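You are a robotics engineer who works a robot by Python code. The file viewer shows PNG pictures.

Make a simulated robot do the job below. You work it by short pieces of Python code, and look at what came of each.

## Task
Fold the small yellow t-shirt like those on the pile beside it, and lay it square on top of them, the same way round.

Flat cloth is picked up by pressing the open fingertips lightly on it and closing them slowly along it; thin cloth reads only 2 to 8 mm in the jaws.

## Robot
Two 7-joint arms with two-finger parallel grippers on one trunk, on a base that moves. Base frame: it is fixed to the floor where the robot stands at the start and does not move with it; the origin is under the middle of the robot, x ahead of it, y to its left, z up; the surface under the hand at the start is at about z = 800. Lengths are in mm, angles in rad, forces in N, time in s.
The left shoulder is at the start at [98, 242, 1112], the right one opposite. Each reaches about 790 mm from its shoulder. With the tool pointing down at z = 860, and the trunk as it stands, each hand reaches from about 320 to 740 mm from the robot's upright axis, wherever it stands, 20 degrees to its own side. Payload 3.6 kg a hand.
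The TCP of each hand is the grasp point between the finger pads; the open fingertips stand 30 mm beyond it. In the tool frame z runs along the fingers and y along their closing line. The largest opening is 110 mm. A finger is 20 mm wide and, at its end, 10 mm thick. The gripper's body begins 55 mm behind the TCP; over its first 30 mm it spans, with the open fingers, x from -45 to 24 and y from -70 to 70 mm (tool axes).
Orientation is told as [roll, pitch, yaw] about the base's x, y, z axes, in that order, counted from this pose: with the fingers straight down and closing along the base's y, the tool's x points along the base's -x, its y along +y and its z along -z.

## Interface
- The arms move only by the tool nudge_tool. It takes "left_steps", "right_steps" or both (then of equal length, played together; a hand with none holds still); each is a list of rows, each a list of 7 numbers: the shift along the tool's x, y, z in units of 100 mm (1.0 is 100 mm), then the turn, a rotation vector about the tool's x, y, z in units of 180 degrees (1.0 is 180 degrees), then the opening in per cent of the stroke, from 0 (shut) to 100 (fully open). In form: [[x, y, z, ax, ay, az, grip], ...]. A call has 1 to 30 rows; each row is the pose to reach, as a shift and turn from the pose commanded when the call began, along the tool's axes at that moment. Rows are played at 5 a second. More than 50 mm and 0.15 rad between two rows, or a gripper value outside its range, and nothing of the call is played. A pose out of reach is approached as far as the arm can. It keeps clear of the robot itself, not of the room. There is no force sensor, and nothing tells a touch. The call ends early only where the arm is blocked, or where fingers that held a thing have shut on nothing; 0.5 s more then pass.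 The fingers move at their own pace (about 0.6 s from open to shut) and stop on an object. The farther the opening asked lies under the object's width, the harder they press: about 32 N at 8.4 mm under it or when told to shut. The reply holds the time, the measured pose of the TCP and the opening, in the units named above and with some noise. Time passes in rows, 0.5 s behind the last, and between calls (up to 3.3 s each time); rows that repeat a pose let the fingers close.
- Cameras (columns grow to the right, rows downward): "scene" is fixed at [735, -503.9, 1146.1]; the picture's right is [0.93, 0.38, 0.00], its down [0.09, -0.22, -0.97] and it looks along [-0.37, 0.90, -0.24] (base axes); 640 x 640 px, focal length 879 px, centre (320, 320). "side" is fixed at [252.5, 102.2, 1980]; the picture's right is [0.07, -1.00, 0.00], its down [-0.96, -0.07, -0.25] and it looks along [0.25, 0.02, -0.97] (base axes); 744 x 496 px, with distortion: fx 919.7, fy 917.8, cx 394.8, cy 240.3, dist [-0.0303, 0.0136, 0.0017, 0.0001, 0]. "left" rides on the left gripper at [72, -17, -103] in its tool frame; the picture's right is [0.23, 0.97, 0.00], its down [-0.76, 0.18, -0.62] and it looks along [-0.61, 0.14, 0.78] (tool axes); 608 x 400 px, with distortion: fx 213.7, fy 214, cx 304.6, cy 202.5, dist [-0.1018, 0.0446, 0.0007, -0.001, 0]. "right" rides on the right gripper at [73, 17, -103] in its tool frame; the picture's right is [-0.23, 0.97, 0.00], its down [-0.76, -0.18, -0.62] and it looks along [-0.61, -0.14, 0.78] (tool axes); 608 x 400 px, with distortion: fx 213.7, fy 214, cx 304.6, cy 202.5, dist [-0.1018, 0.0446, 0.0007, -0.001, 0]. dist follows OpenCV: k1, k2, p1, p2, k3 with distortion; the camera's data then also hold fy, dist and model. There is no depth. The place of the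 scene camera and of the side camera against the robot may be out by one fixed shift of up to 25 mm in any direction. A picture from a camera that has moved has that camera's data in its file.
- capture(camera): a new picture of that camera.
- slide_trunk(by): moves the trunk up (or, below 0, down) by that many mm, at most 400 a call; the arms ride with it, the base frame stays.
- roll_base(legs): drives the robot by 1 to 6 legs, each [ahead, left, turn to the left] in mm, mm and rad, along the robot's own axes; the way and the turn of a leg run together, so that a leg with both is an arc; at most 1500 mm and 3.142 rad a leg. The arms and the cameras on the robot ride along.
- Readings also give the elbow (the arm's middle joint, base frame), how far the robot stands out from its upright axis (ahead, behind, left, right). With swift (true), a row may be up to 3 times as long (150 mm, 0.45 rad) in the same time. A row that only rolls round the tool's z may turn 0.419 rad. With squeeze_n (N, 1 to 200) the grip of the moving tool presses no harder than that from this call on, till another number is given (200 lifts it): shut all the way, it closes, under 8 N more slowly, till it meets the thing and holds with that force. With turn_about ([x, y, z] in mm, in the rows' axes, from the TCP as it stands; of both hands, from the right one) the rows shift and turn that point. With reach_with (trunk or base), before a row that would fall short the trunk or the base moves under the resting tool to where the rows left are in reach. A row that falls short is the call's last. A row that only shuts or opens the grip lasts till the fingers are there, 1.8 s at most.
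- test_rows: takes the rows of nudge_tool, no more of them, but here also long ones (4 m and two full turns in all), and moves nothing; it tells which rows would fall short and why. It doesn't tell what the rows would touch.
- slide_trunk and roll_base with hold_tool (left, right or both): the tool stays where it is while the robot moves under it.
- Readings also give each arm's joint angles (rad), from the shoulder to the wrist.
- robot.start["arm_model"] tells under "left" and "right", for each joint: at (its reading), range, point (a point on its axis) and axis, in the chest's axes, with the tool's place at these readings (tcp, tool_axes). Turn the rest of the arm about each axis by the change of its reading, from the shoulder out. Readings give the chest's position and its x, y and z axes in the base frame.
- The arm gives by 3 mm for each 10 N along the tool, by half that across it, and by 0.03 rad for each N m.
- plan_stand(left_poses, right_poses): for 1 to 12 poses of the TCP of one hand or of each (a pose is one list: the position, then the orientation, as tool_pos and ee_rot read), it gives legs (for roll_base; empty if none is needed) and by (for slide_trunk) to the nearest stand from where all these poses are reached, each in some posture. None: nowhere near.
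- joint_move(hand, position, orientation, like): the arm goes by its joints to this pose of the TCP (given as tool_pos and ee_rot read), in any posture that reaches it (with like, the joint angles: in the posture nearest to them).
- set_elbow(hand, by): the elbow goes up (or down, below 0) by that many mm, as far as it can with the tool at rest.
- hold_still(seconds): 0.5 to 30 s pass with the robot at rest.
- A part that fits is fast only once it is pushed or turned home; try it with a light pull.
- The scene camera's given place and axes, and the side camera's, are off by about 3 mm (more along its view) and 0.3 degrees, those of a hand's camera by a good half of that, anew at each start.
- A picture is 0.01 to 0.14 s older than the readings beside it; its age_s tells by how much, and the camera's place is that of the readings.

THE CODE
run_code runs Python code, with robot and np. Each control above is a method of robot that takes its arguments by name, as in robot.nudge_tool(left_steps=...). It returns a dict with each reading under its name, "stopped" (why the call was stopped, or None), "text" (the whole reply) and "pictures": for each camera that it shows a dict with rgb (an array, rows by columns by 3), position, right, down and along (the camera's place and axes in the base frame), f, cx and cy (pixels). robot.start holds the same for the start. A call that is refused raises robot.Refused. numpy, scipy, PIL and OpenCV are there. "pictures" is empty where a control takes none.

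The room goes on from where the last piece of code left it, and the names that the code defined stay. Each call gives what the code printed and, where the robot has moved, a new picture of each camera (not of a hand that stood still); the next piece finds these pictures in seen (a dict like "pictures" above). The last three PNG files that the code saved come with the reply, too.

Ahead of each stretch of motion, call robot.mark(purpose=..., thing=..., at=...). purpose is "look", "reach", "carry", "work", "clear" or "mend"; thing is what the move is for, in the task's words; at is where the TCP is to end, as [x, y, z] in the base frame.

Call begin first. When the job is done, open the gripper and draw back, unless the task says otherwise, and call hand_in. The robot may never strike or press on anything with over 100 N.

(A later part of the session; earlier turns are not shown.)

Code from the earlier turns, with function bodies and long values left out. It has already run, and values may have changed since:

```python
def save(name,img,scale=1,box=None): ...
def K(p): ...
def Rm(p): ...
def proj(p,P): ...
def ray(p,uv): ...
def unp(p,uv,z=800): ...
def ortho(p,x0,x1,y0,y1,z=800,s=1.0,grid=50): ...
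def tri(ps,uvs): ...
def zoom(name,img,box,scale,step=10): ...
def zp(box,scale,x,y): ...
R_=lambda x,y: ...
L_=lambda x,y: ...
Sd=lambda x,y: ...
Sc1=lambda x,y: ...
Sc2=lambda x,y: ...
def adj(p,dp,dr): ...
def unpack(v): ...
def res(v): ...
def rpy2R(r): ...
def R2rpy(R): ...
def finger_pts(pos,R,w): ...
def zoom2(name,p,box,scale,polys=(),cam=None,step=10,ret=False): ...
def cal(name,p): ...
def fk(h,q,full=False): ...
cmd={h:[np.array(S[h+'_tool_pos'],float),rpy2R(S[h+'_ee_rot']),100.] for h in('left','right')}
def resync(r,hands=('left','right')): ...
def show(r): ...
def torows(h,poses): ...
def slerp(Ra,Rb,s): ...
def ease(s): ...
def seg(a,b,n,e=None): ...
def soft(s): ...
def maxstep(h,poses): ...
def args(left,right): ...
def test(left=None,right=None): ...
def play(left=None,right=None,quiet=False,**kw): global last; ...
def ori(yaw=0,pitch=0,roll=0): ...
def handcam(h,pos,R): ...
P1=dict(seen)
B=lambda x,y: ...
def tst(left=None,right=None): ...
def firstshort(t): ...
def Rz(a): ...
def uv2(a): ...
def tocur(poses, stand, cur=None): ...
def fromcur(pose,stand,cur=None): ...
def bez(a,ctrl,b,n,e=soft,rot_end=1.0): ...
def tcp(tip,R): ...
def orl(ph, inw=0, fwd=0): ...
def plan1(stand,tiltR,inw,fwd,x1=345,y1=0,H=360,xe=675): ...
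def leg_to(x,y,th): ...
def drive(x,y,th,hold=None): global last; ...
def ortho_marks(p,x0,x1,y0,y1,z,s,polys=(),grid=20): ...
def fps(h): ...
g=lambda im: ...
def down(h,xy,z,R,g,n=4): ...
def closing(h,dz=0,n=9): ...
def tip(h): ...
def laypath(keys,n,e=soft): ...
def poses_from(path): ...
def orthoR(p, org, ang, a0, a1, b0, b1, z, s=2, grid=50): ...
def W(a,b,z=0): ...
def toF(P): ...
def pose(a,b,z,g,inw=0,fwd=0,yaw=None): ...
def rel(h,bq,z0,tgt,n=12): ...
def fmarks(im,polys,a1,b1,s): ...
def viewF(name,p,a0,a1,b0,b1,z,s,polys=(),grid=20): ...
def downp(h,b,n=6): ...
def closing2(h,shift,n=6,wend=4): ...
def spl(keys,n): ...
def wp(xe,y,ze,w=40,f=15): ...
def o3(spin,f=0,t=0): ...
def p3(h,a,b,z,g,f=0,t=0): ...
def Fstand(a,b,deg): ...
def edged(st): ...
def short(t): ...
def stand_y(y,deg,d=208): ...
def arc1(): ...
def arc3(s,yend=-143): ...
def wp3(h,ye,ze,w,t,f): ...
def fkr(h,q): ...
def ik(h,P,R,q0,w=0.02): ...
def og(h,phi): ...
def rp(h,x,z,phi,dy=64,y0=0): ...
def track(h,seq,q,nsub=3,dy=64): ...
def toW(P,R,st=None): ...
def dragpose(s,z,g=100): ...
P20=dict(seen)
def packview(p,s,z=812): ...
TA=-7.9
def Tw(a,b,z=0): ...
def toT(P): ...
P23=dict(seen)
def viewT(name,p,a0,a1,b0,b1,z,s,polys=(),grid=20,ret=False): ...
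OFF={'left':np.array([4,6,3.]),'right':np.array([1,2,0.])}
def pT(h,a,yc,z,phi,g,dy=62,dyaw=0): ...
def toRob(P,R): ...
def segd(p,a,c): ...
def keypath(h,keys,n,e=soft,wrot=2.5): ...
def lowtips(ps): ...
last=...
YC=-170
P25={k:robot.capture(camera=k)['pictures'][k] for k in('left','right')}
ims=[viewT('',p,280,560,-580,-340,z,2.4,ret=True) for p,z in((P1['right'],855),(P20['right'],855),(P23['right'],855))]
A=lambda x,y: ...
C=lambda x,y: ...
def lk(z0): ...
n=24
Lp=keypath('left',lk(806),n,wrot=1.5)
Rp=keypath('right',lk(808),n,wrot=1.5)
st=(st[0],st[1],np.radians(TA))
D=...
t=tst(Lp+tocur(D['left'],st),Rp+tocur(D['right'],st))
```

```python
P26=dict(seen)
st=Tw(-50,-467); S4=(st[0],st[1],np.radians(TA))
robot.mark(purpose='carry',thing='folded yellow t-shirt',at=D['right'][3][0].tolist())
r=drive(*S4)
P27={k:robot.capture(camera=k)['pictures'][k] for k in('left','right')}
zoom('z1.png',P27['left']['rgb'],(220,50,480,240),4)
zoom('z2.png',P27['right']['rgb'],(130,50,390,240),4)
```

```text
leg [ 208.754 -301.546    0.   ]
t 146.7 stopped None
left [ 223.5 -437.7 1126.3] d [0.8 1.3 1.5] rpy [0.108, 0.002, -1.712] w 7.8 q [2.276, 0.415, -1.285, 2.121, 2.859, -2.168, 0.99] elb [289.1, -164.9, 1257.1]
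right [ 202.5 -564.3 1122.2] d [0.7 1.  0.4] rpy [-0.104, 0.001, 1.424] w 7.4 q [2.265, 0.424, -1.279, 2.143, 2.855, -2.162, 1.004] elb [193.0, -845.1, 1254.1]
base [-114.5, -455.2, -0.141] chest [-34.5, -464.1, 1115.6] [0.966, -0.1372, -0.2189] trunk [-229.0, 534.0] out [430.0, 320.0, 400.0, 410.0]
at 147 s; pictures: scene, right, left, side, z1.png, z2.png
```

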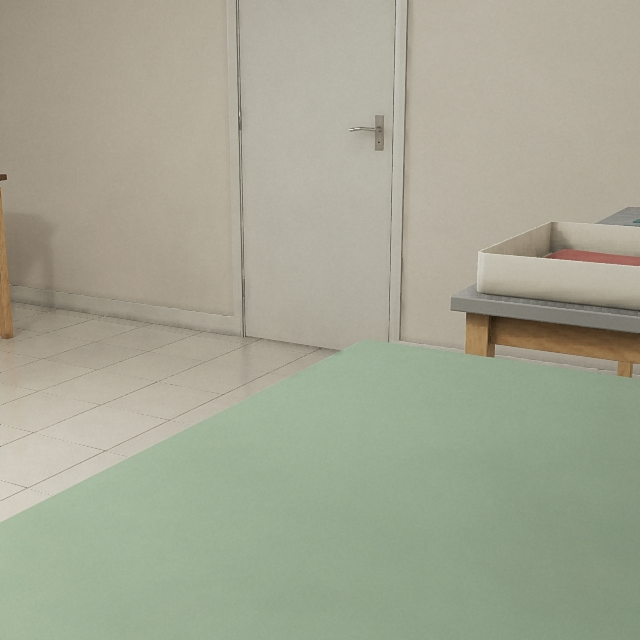

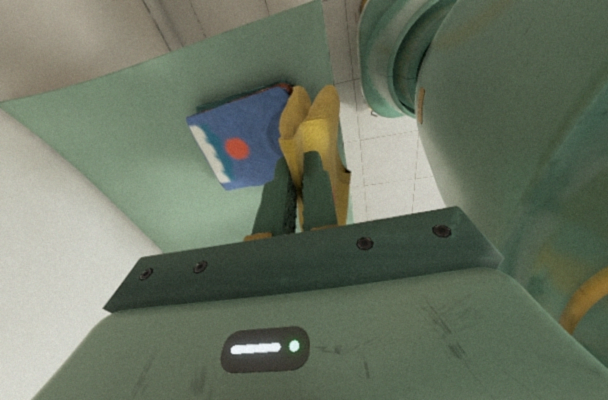

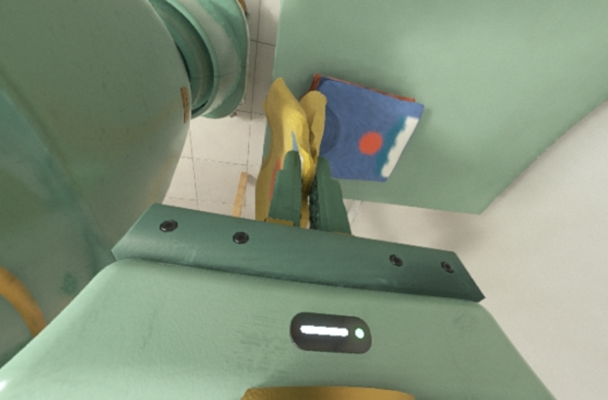

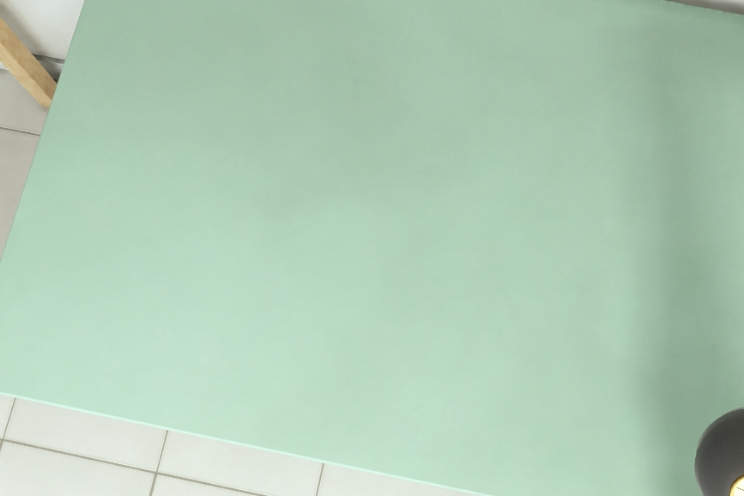

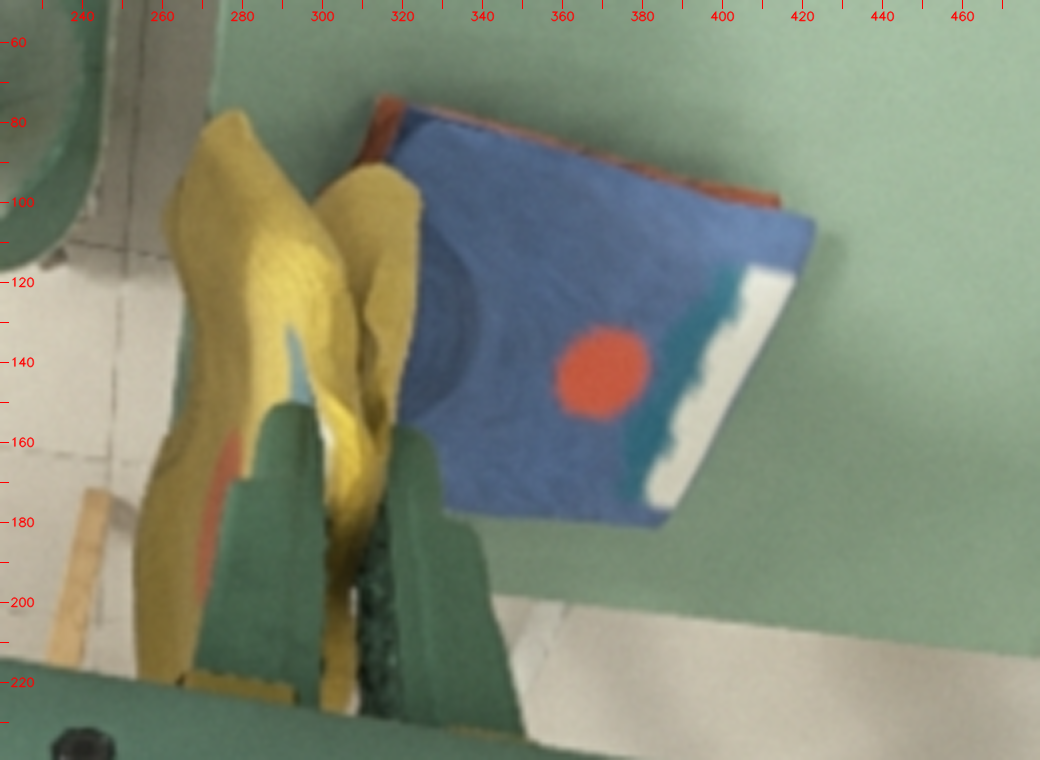

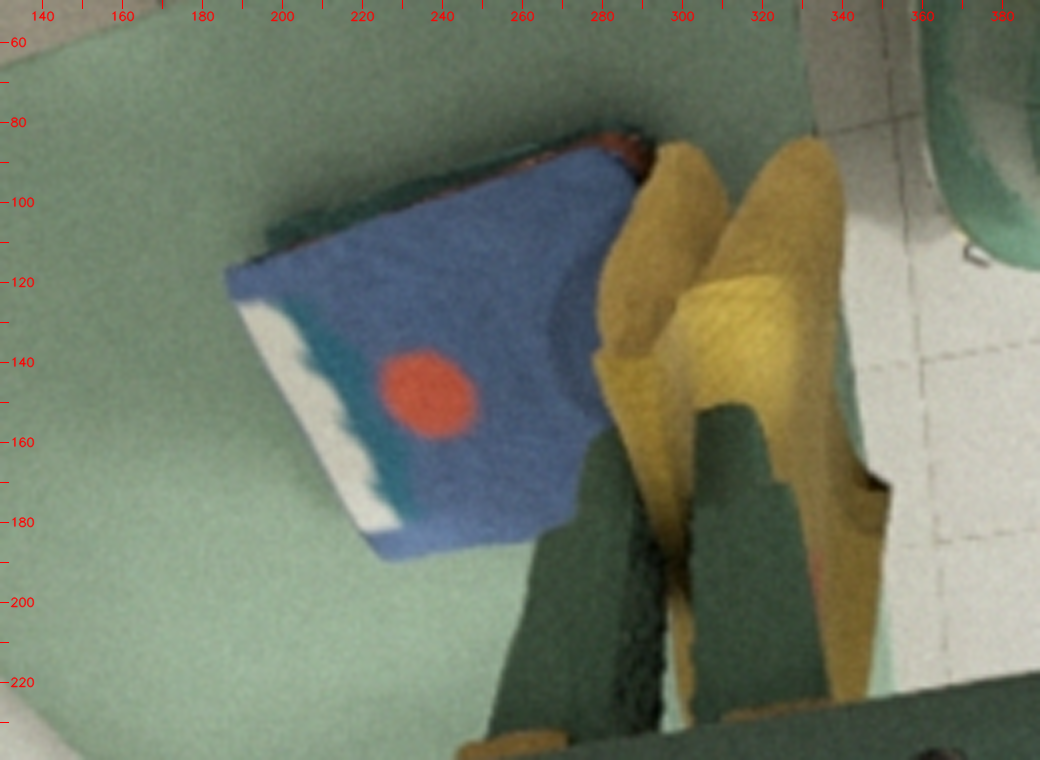

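```python
P27=dict(seen)
resync(last)
ims=[viewT('',P27[h],240,560,-580,-340,854,2.6,fps(h),ret=True) for h in('left','right')]
save('z1.png',np.hstack(ims))
print(toT(tip('left')),toT(tip('right')))
for z in(915,930):
    print(z,toT(unp(P27['left'],[(324,97),(314,90),(300,97),(278,77),(261,103)],z)).round(0).tolist(),toT(unp(P27['right'],[(292,87),(298,85),(310,98),(331,84),(352,171)],z)).round(0).tolist())
```

```text
[ 284.77222829 -402.77823046 1096.47484966] [ 281.25211258 -531.16957155 1092.36210874]
915 [[330.0, -388.0, 915.0], [314.0, -382.0, 915.0], [297.0, -395.0, 915.0], [263.0, -376.0, 915.0], [245.0, -413.0, 915.0]] [[313.0, -557.0, 915.0], [304.0, -558.0, 915.0], [292.0, -539.0, 915.0], [261.0, -550.0, 915.0], [249.0, -414.0, 915.0]]
930 [[326.0, -385.0, 930.0], [311.0, -380.0, 930.0], [295.0, -392.0, 930.0], [263.0, -374.0, 930.0], [246.0, -409.0, 930.0]] [[310.0, -560.0, 930.0], [301.0, -560.0, 930.0], [290.0, -542.0, 930.0], [261.0, -553.0, 930.0], [249.0, -423.0, 930.0]]
at 147 s; pictures: z1.png
```

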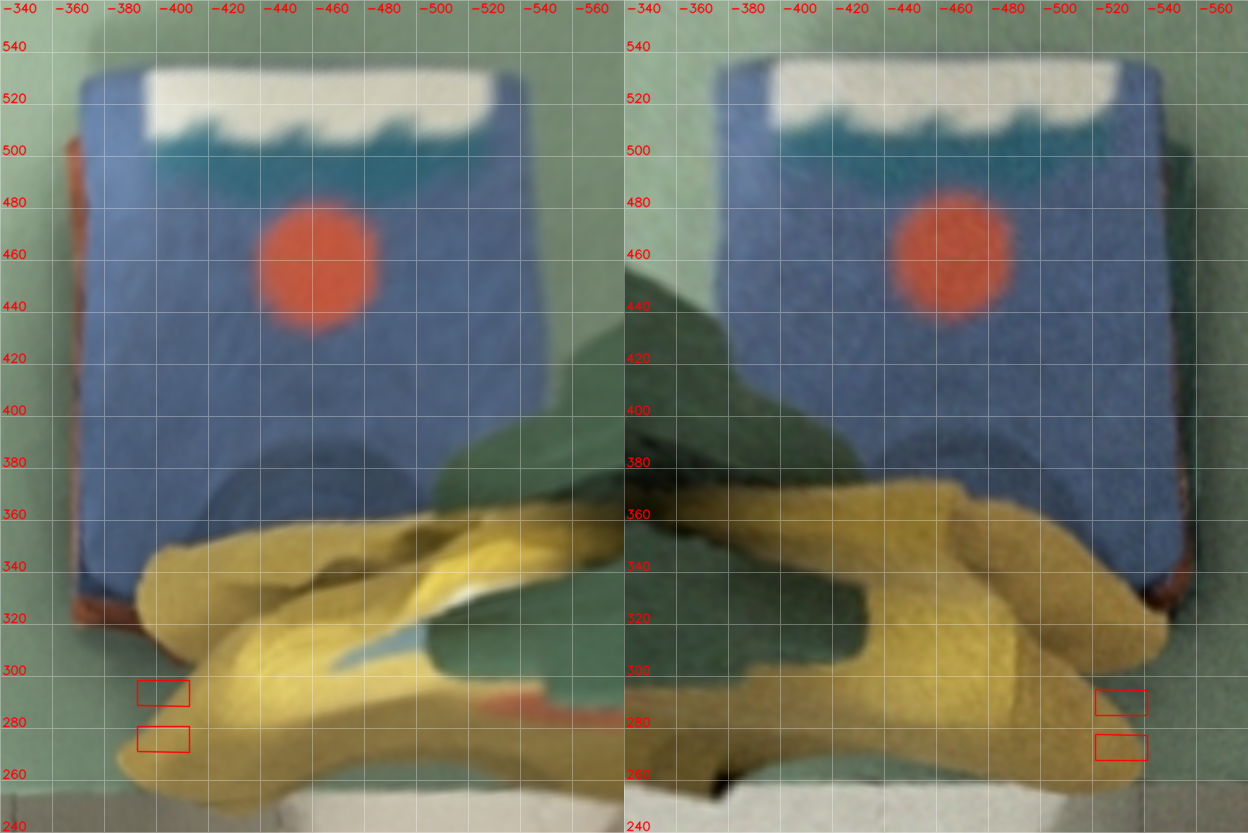

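```python
YP=-465.5
def dk(h):
    t=toT(tip(h))-OFF[h]; y0=t[1]-(62 if h=='left' else -62)
    return [(t[0],y0,t[2],6,0,-0.2),(258,YP,1060,-3,0,0),(251,YP,1030,-11,0,0),(268,YP,1009,-14,0,0.3),(325,YP,982,-16,0,0.8),(390,YP,930,-20,0,1.2),(440,YP,893,-25,0,1.3),(482,YP,877,-29,0,1.3)]
n=28
Lp=keypath('left',dk('left'),n,wrot=1.0); Rp=keypath('right',dk('right'),n,wrot=1.0)
print(maxstep('left',Lp),maxstep('right',Rp))
t=tst(Lp+[pT('left',504,YP,872,-30,0)],Rp+[pT('right',504,YP,872,-30,0)]); print(t)
if t.startswith('every'):
    robot.mark(purpose='carry',thing='folded yellow t-shirt',at=pT('right',502,YP,872,-30,0)[0].tolist())
    r=play(Lp,Rp)
```

```text
(np.float64(16.2), 0.06) (np.float64(16.4), 0.06)
every row is in reach
t 154.3 stopped None
left [ 440.9 -463.1  906. ] d [ 1.1 -1.1 -0.2] rpy [-0.506, -0.004, -1.684] w 7.8 q [1.693, 0.108, -1.501, 0.86, 2.772, -2.447, 0.208] elb [327.9, -267.0, 1082.1]
right [ 422.8 -589.7  903.6] d [ 0.8 -1.   0.4] rpy [0.503, 0.002, 1.457] w 7.4 q [1.672, 0.059, -1.456, 0.815, 2.756, -2.52, 0.215] elb [260.0, -739.8, 1076.9]
base [-114.5, -455.2, -0.141] chest [-34.0, -464.8, 1114.8] [0.9658, -0.1371, -0.22] trunk [-229.0, 534.0] out [700.0, 320.0, 310.0, 300.0]
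at 154 s; pictures: scene, right, left, side
```

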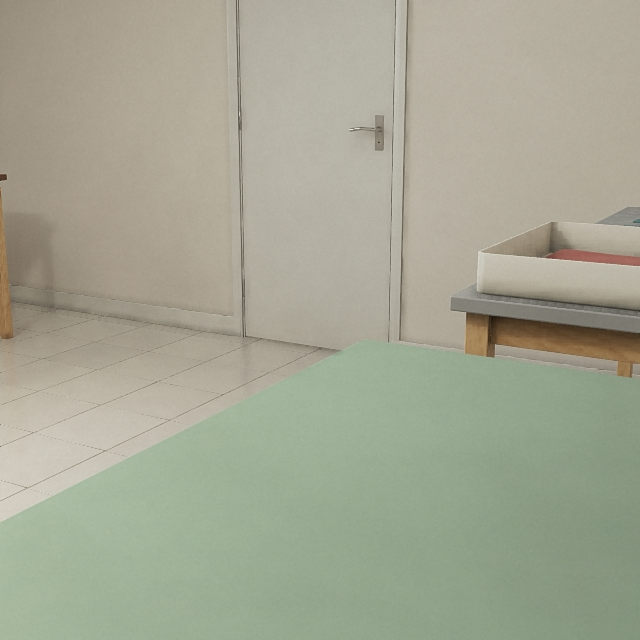

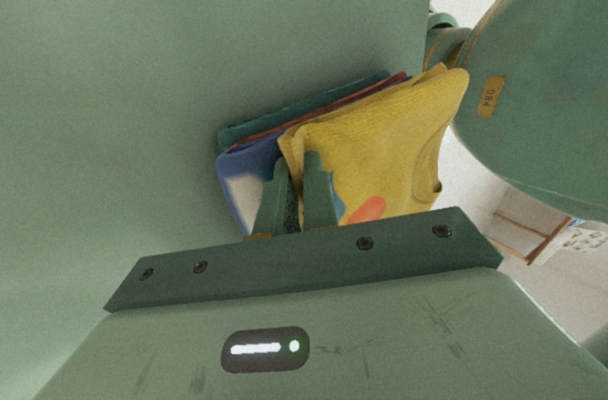

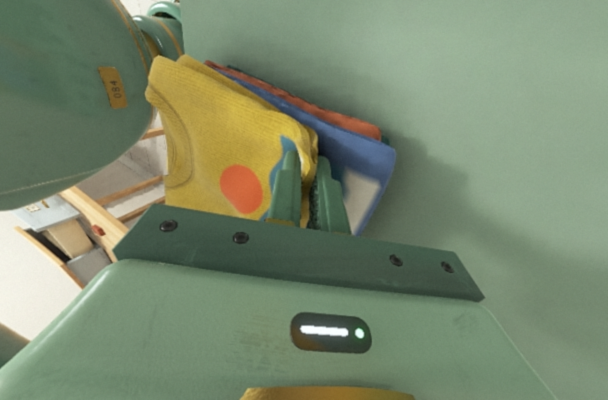

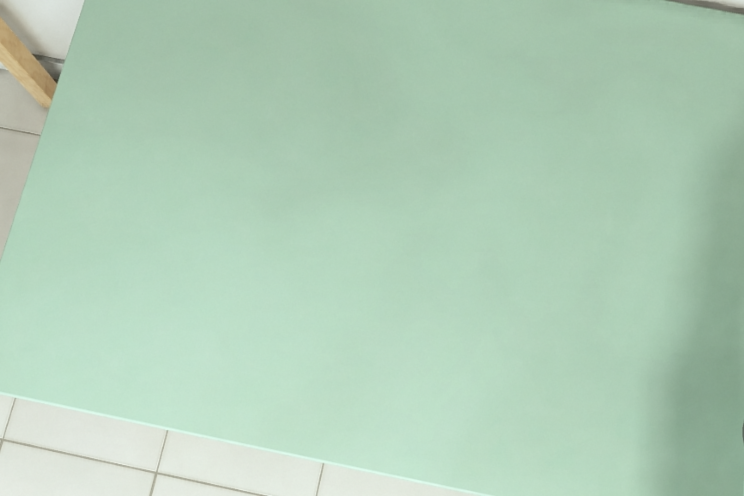

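```python
P28=dict(seen)
zoom('z1.png',P28['left']['rgb'],(135,40,410,240),4.5.__int__())
zoom('z2.png',P28['right']['rgb'],(205,45,480,245),4)
ims=[viewT('',P28[h],260,560,-580,-340,zz,2.2,fps(h),ret=True) for h,zz in(('left',868),('right',866))]
save('z3.png',np.hstack(ims))
```

```text
at 154 s; pictures: z1.png, z2.png, z3.png
```

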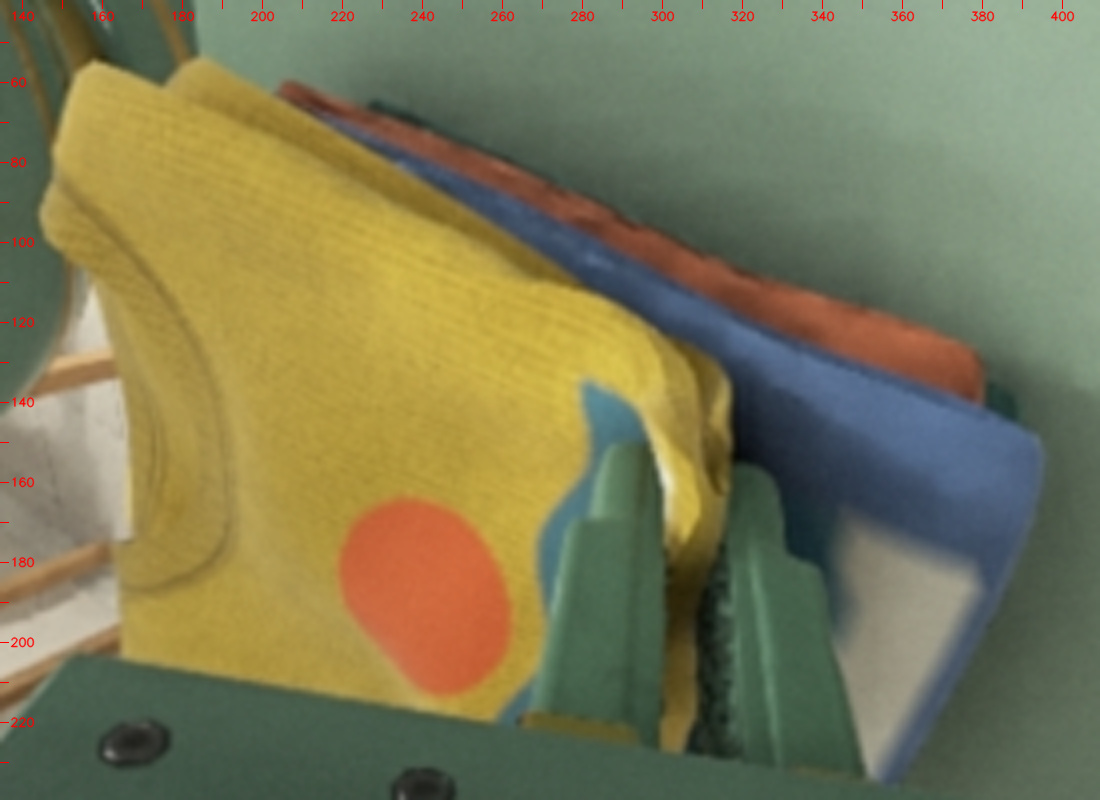

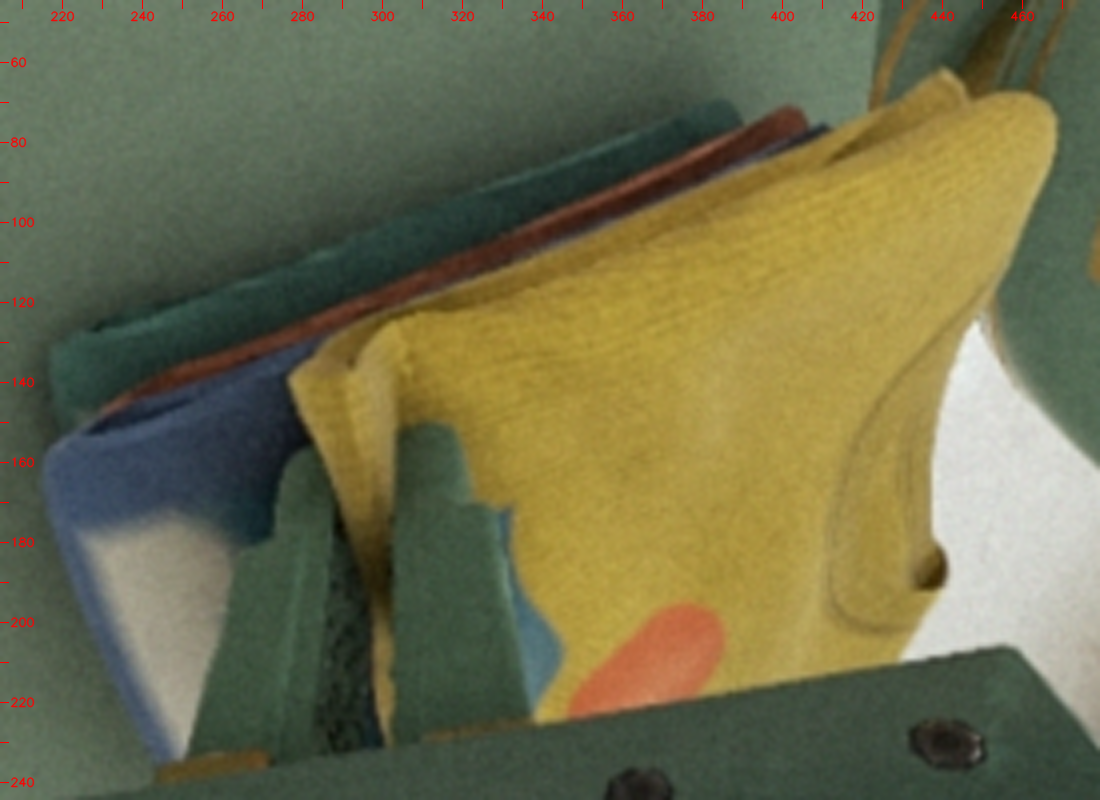

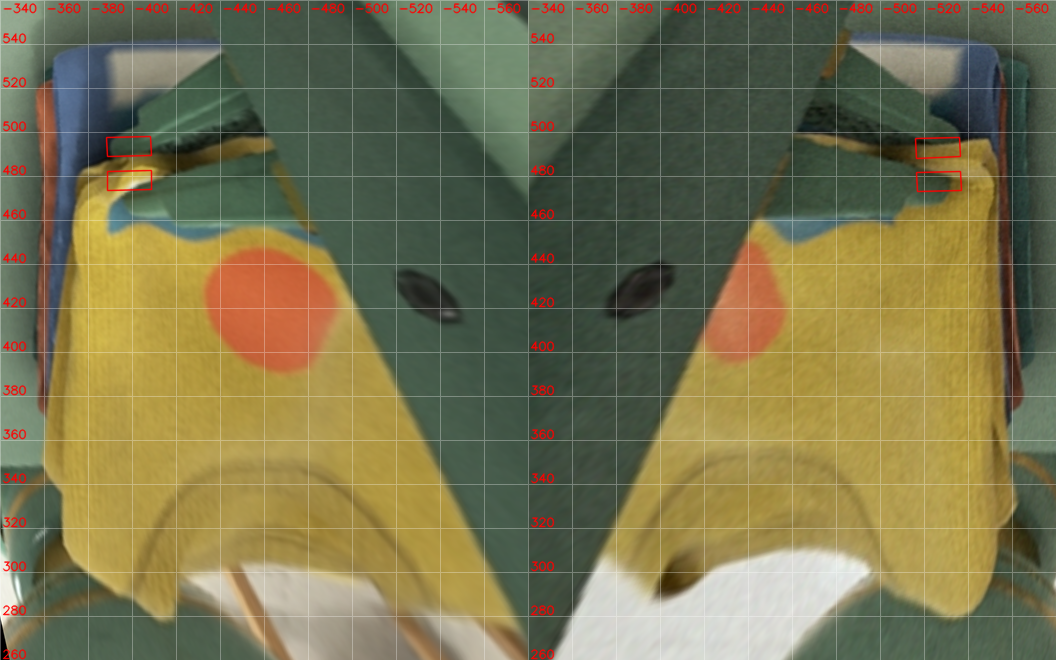

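```python
La=lambda x,y: zp((135,40),4,x,y); Ra=lambda x,y: zp((205,45),4,x,y)
cl=adj(P28['left'],-Tw(4,6,3),np.zeros(3)); cr=adj(P28['right'],-Tw(1,2,0),np.array(uv2(TA+90))*0.0)
# curves: intersect by plane sweep
def sweep(ptsL,ptsR,zs):
    for z in zs:
        a=toT(unp(cl,ptsL,z)); c=toT(unp(cr,ptsR,z))
        print(z,'L',a[:,:2].round(0).tolist(),'R',c[:,:2].round(0).tolist())
print('front collar seam')
sweep([La(62,180),La(170,300),La(228,440),La(222,550),La(150,588)],[Ra(985,285),Ra(880,400),Ra(832,520),Ra(845,610),Ra(900,632)],(860,866,872))
print('left tip / back collar edge')
sweep([La(40,222),La(95,285),La(130,480)],[Ra(946,575),Ra(932,480),Ra(975,320)],(860,866,872))
print('sun near/far/left')
sweep([La(338,575),La(512,615),La(405,497),La(445,695)],[Ra(725,635),Ra(572,715),Ra(690,603)],(866,872,878))
print('pile fold edge',toT(unp(cl,[La(1042,470),La(900,775)],852)).round(0).tolist(),toT(unp(cr,[Ra(45,480),Ra(160,750)],852)).round(0).tolist())
```

```text
front collar seam
860 L [[279.0, -409.0], [319.0, -427.0], [338.0, -459.0], [331.0, -501.0], [289.0, -540.0]] R [[288.0, -503.0], [329.0, -483.0], [345.0, -450.0], [333.0, -410.0], [299.0, -382.0]]
866 L [[289.0, -405.0], [328.0, -422.0], [347.0, -454.0], [340.0, -493.0], [299.0, -531.0]] R [[298.0, -507.0], [338.0, -488.0], [353.0, -457.0], [342.0, -418.0], [309.0, -391.0]]
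872 L [[300.0, -402.0], [337.0, -418.0], [355.0, -448.0], [348.0, -486.0], [309.0, -522.0]] R [[309.0, -511.0], [347.0, -493.0], [361.0, -463.0], [351.0, -426.0], [319.0, -400.0]]
left tip / back collar edge
860 L [[265.0, -424.0], [286.0, -434.0], [288.0, -496.0]] R [[277.0, -396.0], [297.0, -443.0], [289.0, -493.0]]
866 L [[276.0, -420.0], [296.0, -429.0], [298.0, -489.0]] R [[288.0, -404.0], [307.0, -450.0], [300.0, -498.0]]
872 L [[287.0, -416.0], [306.0, -425.0], [308.0, -482.0]] R [[299.0, -413.0], [317.0, -457.0], [310.0, -502.0]]
sun near/far/left
866 L [[388.0, -476.0], [444.0, -457.0], [409.0, -441.0], [427.0, -494.0]] R [[394.0, -437.0], [448.0, -441.0], [408.0, -456.0]]
872 L [[394.0, -470.0], [447.0, -451.0], [414.0, -436.0], [431.0, -487.0]] R [[401.0, -445.0], [452.0, -448.0], [413.0, -462.0]]
878 L [[400.0, -463.0], [451.0, -445.0], [420.0, -431.0], [436.0, -480.0]] R [[407.0, -452.0], [456.0, -455.0], [419.0, -469.0]]
pile fold edge [[533.0, -379.0, 852.0], [539.0, -453.0, 852.0]] [[539.0, -546.0, 852.0], [543.0, -481.0, 852.0]]
at 154 s; pictures: none, as the robot has not moved
```

```python
for h in ('left','right'):
    print(h, np.round(toT(tip(h)),1), cmd[h][2])
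for k in ('left','right'):
    p=robot.capture(camera=k)['pictures'][k]
    zoom('now_'+k+'.png',p['rgb'],(0,0,608,400),2)
```

```text
left [ 484.6 -397.5  880. ] 0.0
right [ 484.4 -525.5  877. ] 0.0
at 155 s; pictures: now_left.png, now_right.png
```

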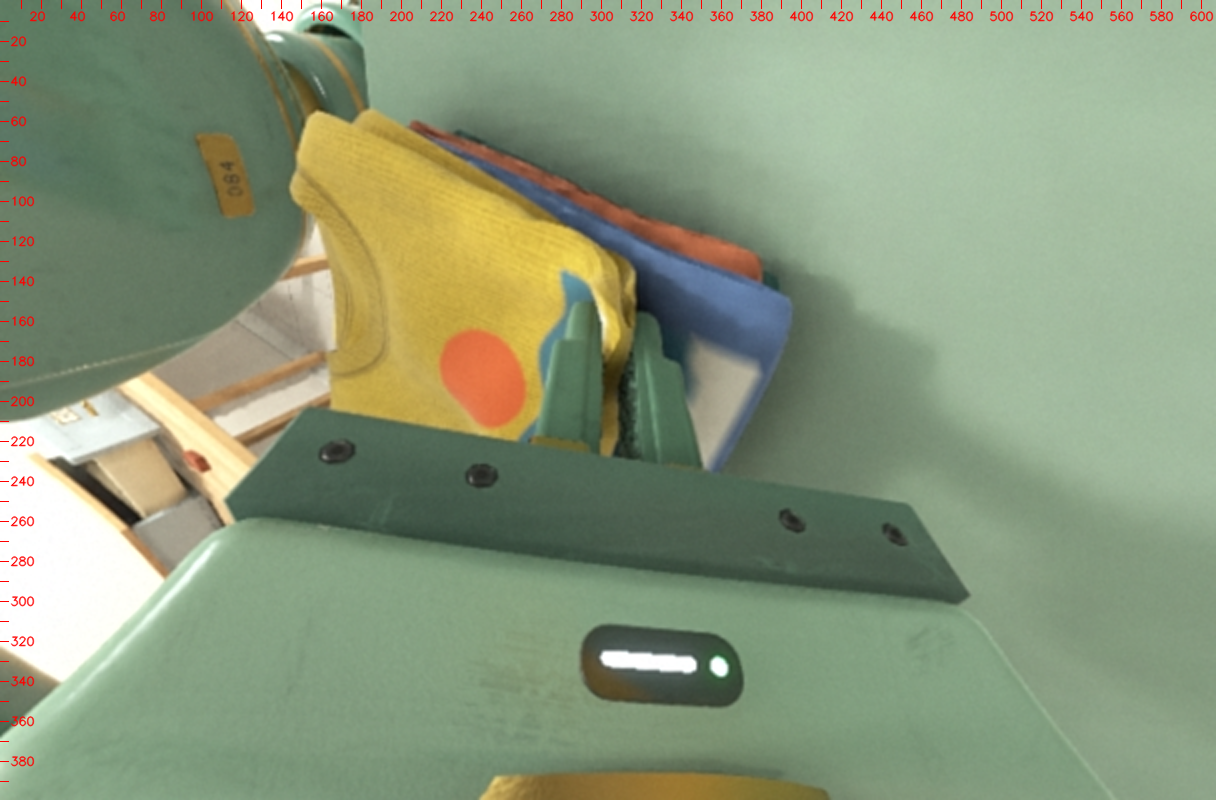

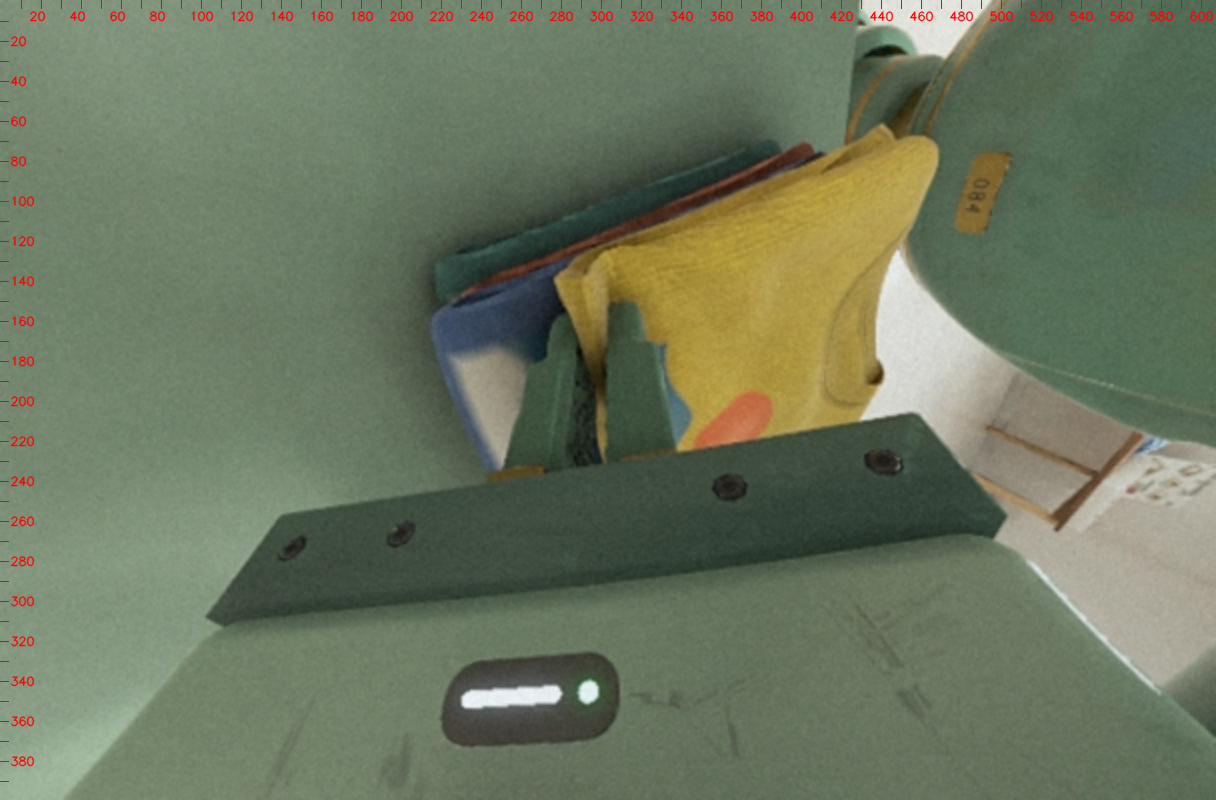

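```python
keys=[(482,-465.5,877,-29,0,1.3),(495,-464,877,-29,0,1.3),(506,-462.5,872,-29,0,1.3)]
Lp=keypath('left',keys,5); Rp=keypath('right',keys,5)
print(tst(Lp,Rp))
print(maxstep('left',Lp),maxstep('right',Rp))
for k in last: 
    if k not in('text','pictures'): print(k,last[k])
```

```text
every row is in reach
(np.float64(6.0), 0.0) (np.float64(6.0), 0.0)
stopped None
time 154.3
left_tool_pos [440.9, -463.1, 906.0]
left_ee_rot [-0.506, -0.004, -1.684]
left_grip_width 7.8
left_joint angles [1.693, 0.108, -1.501, 0.86, 2.772, -2.447, 0.208]
left_elbow [327.9, -267.0, 1082.1]
right_tool_pos [422.8, -589.7, 903.6]
right_ee_rot [0.503, 0.002, 1.457]
right_grip_width 7.4
right_joint angles [1.672, 0.059, -1.456, 0.815, 2.756, -2.52, 0.215]
right_elbow [260.0, -739.8, 1076.9]
left joints allow a turn about the tool's z of [3.491, -2.967]
right joints allow a turn about the tool's z of [2.967, -3.491]
trunk travel left (down, up) [-229.0, 534.0]
robot x, y, heading [-114.5, -455.2, -0.141]
stands out [700.0, 320.0, 310.0, 300.0]
chest position [-34.0, -464.8, 1114.8]
chest axes [[0.9658, -0.1371, -0.22], [0.1405, 0.9901, 0.0001], [0.2178, -0.031, 0.9755]]
at 155 s; pictures: scene, side
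```

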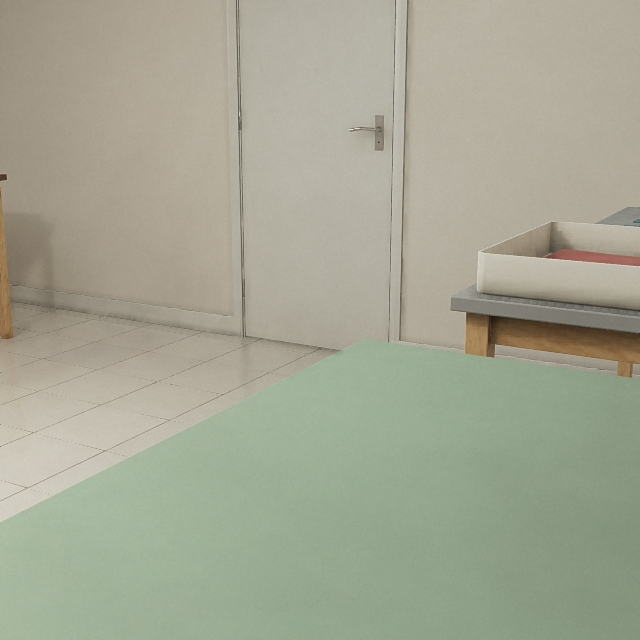

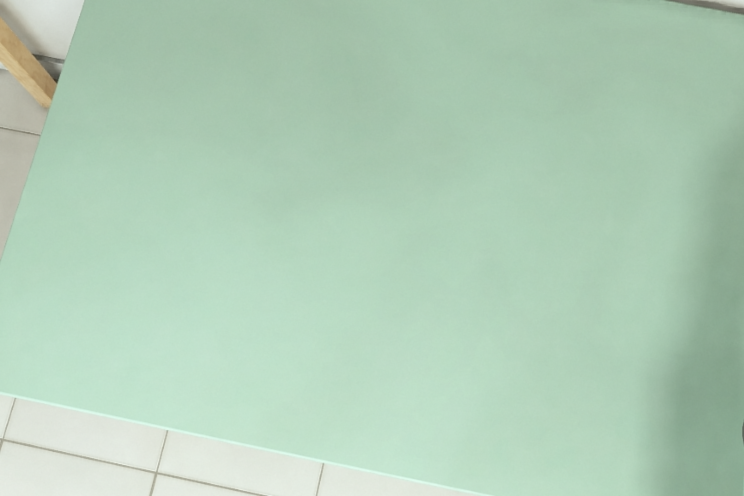

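```python
robot.mark(purpose='carry',thing='small yellow t-shirt',at=[float(x) for x in Rp[-1][0]])
r=play(Lp,Rp)
for k in ('left','right'):
    p=robot.capture(camera=k)['pictures'][k]
    globals()['p_'+k]=p
    zoom('now_'+k+'.png',p['rgb'],(120,20,500,260),3)
```

```text
t 156.0 stopped None
left [ 464.3 -463.1  902.4] d [ 0.3 -0.8  1.2] rpy [-0.509, -0.005, -1.684] w 8.1 q [1.696, -0.012, -1.492, 0.569, 2.766, -2.531, 0.096] elb [321.0, -304.0, 1083.0]
right [ 445.7 -589.3  899.1] d [-0.5 -0.2  0.9] rpy [0.508, 0.002, 1.457] w 7.7 q [1.682, -0.113, -1.433, 0.438, 2.714, -2.597, 0.059] elb [261.8, -686.0, 1081.0]
base [-114.5, -455.2, -0.141] chest [-34.9, -464.8, 1115.0] [0.966, -0.1372, -0.2193] trunk [-229.0, 534.0] out [720.0, 320.0, 300.0, 300.0]
at 156 s; pictures: scene, right, left, side, now_left.png, now_right.png
```

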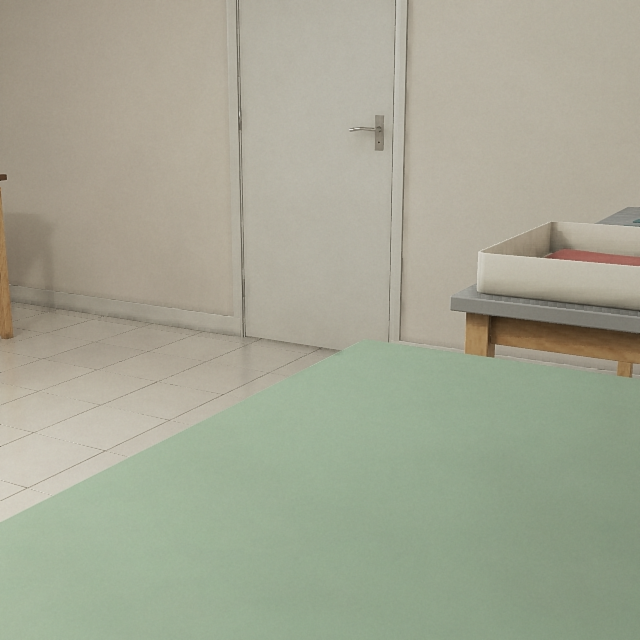

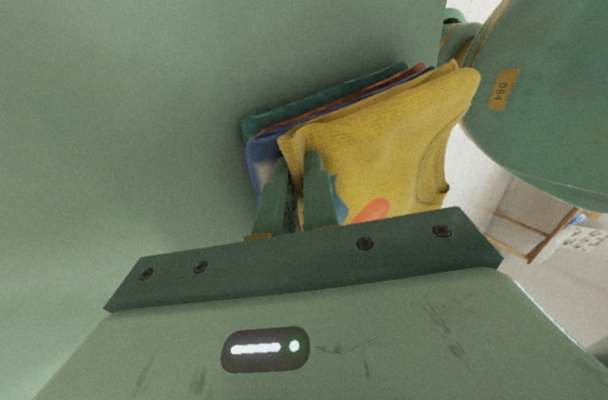

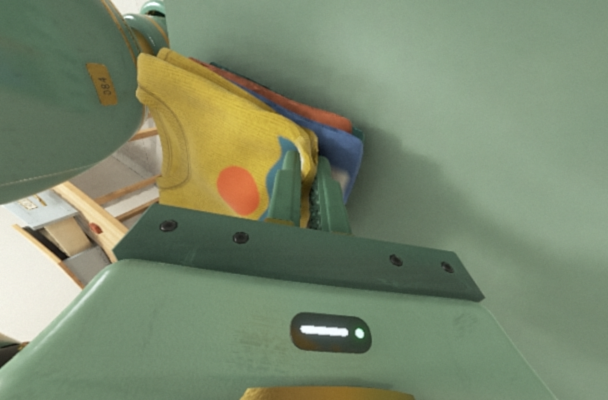

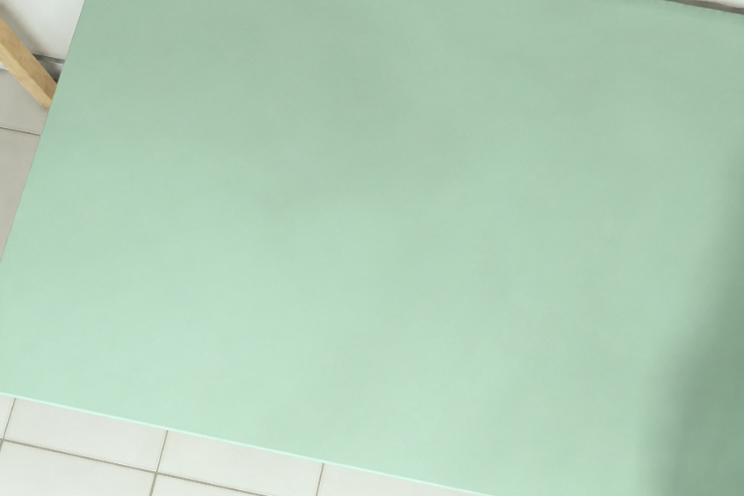

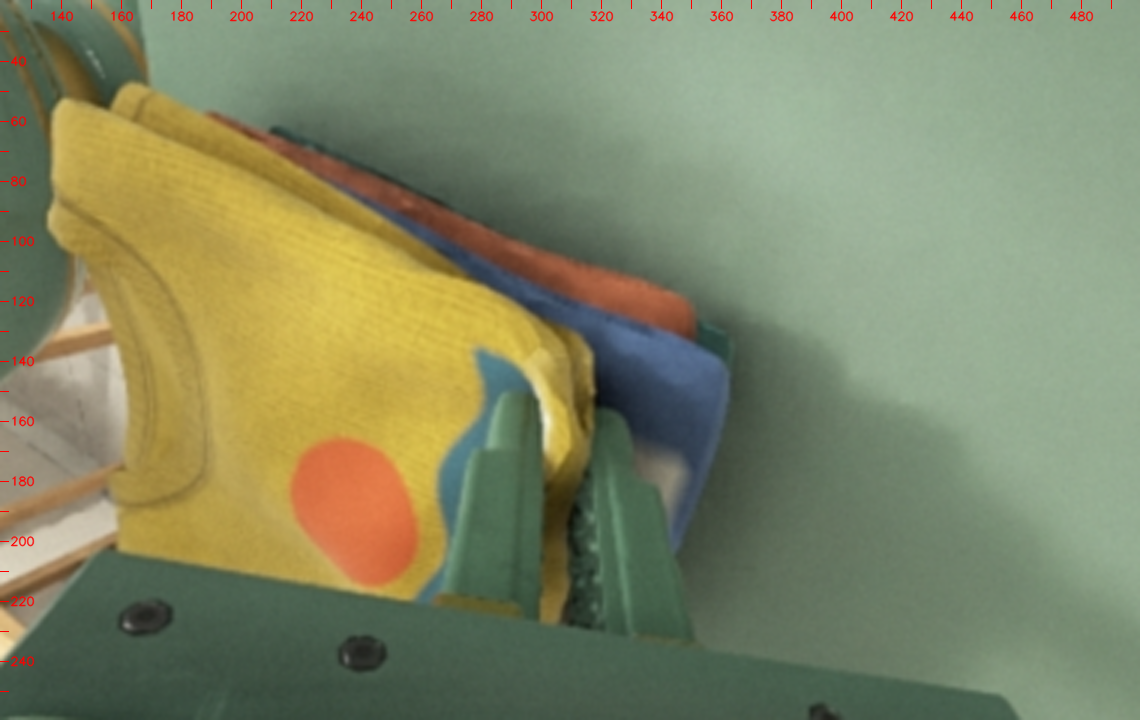

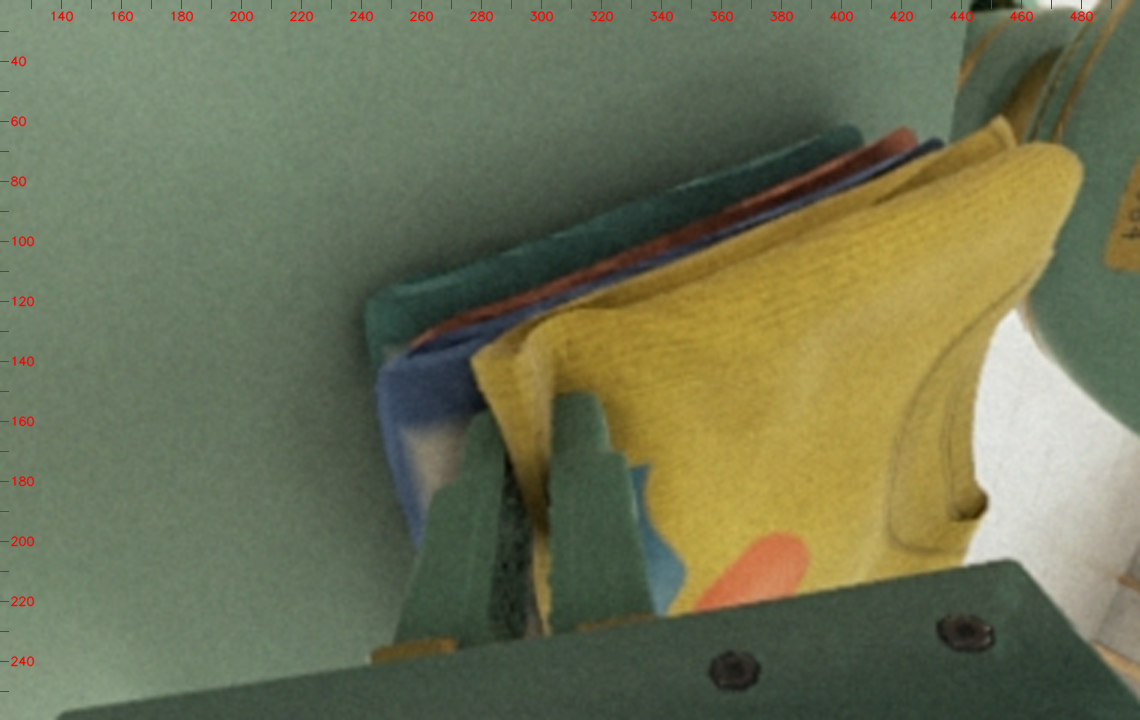

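```python
ims=[]
for z in (872,):
    for p in (p_left,p_right):
        ims.append(viewT('x',p,260,580,-600,-330,z,2.6,ret=True))
save('o872.png',np.hstack(ims))
ims=[]
for p in (p_left,p_right):
    ims.append(viewT('x',p,260,580,-600,-330,850,2.6,ret=True))
save('o850.png',np.hstack(ims))
```

```text
at 156 s; pictures: o872.png, o850.png
```

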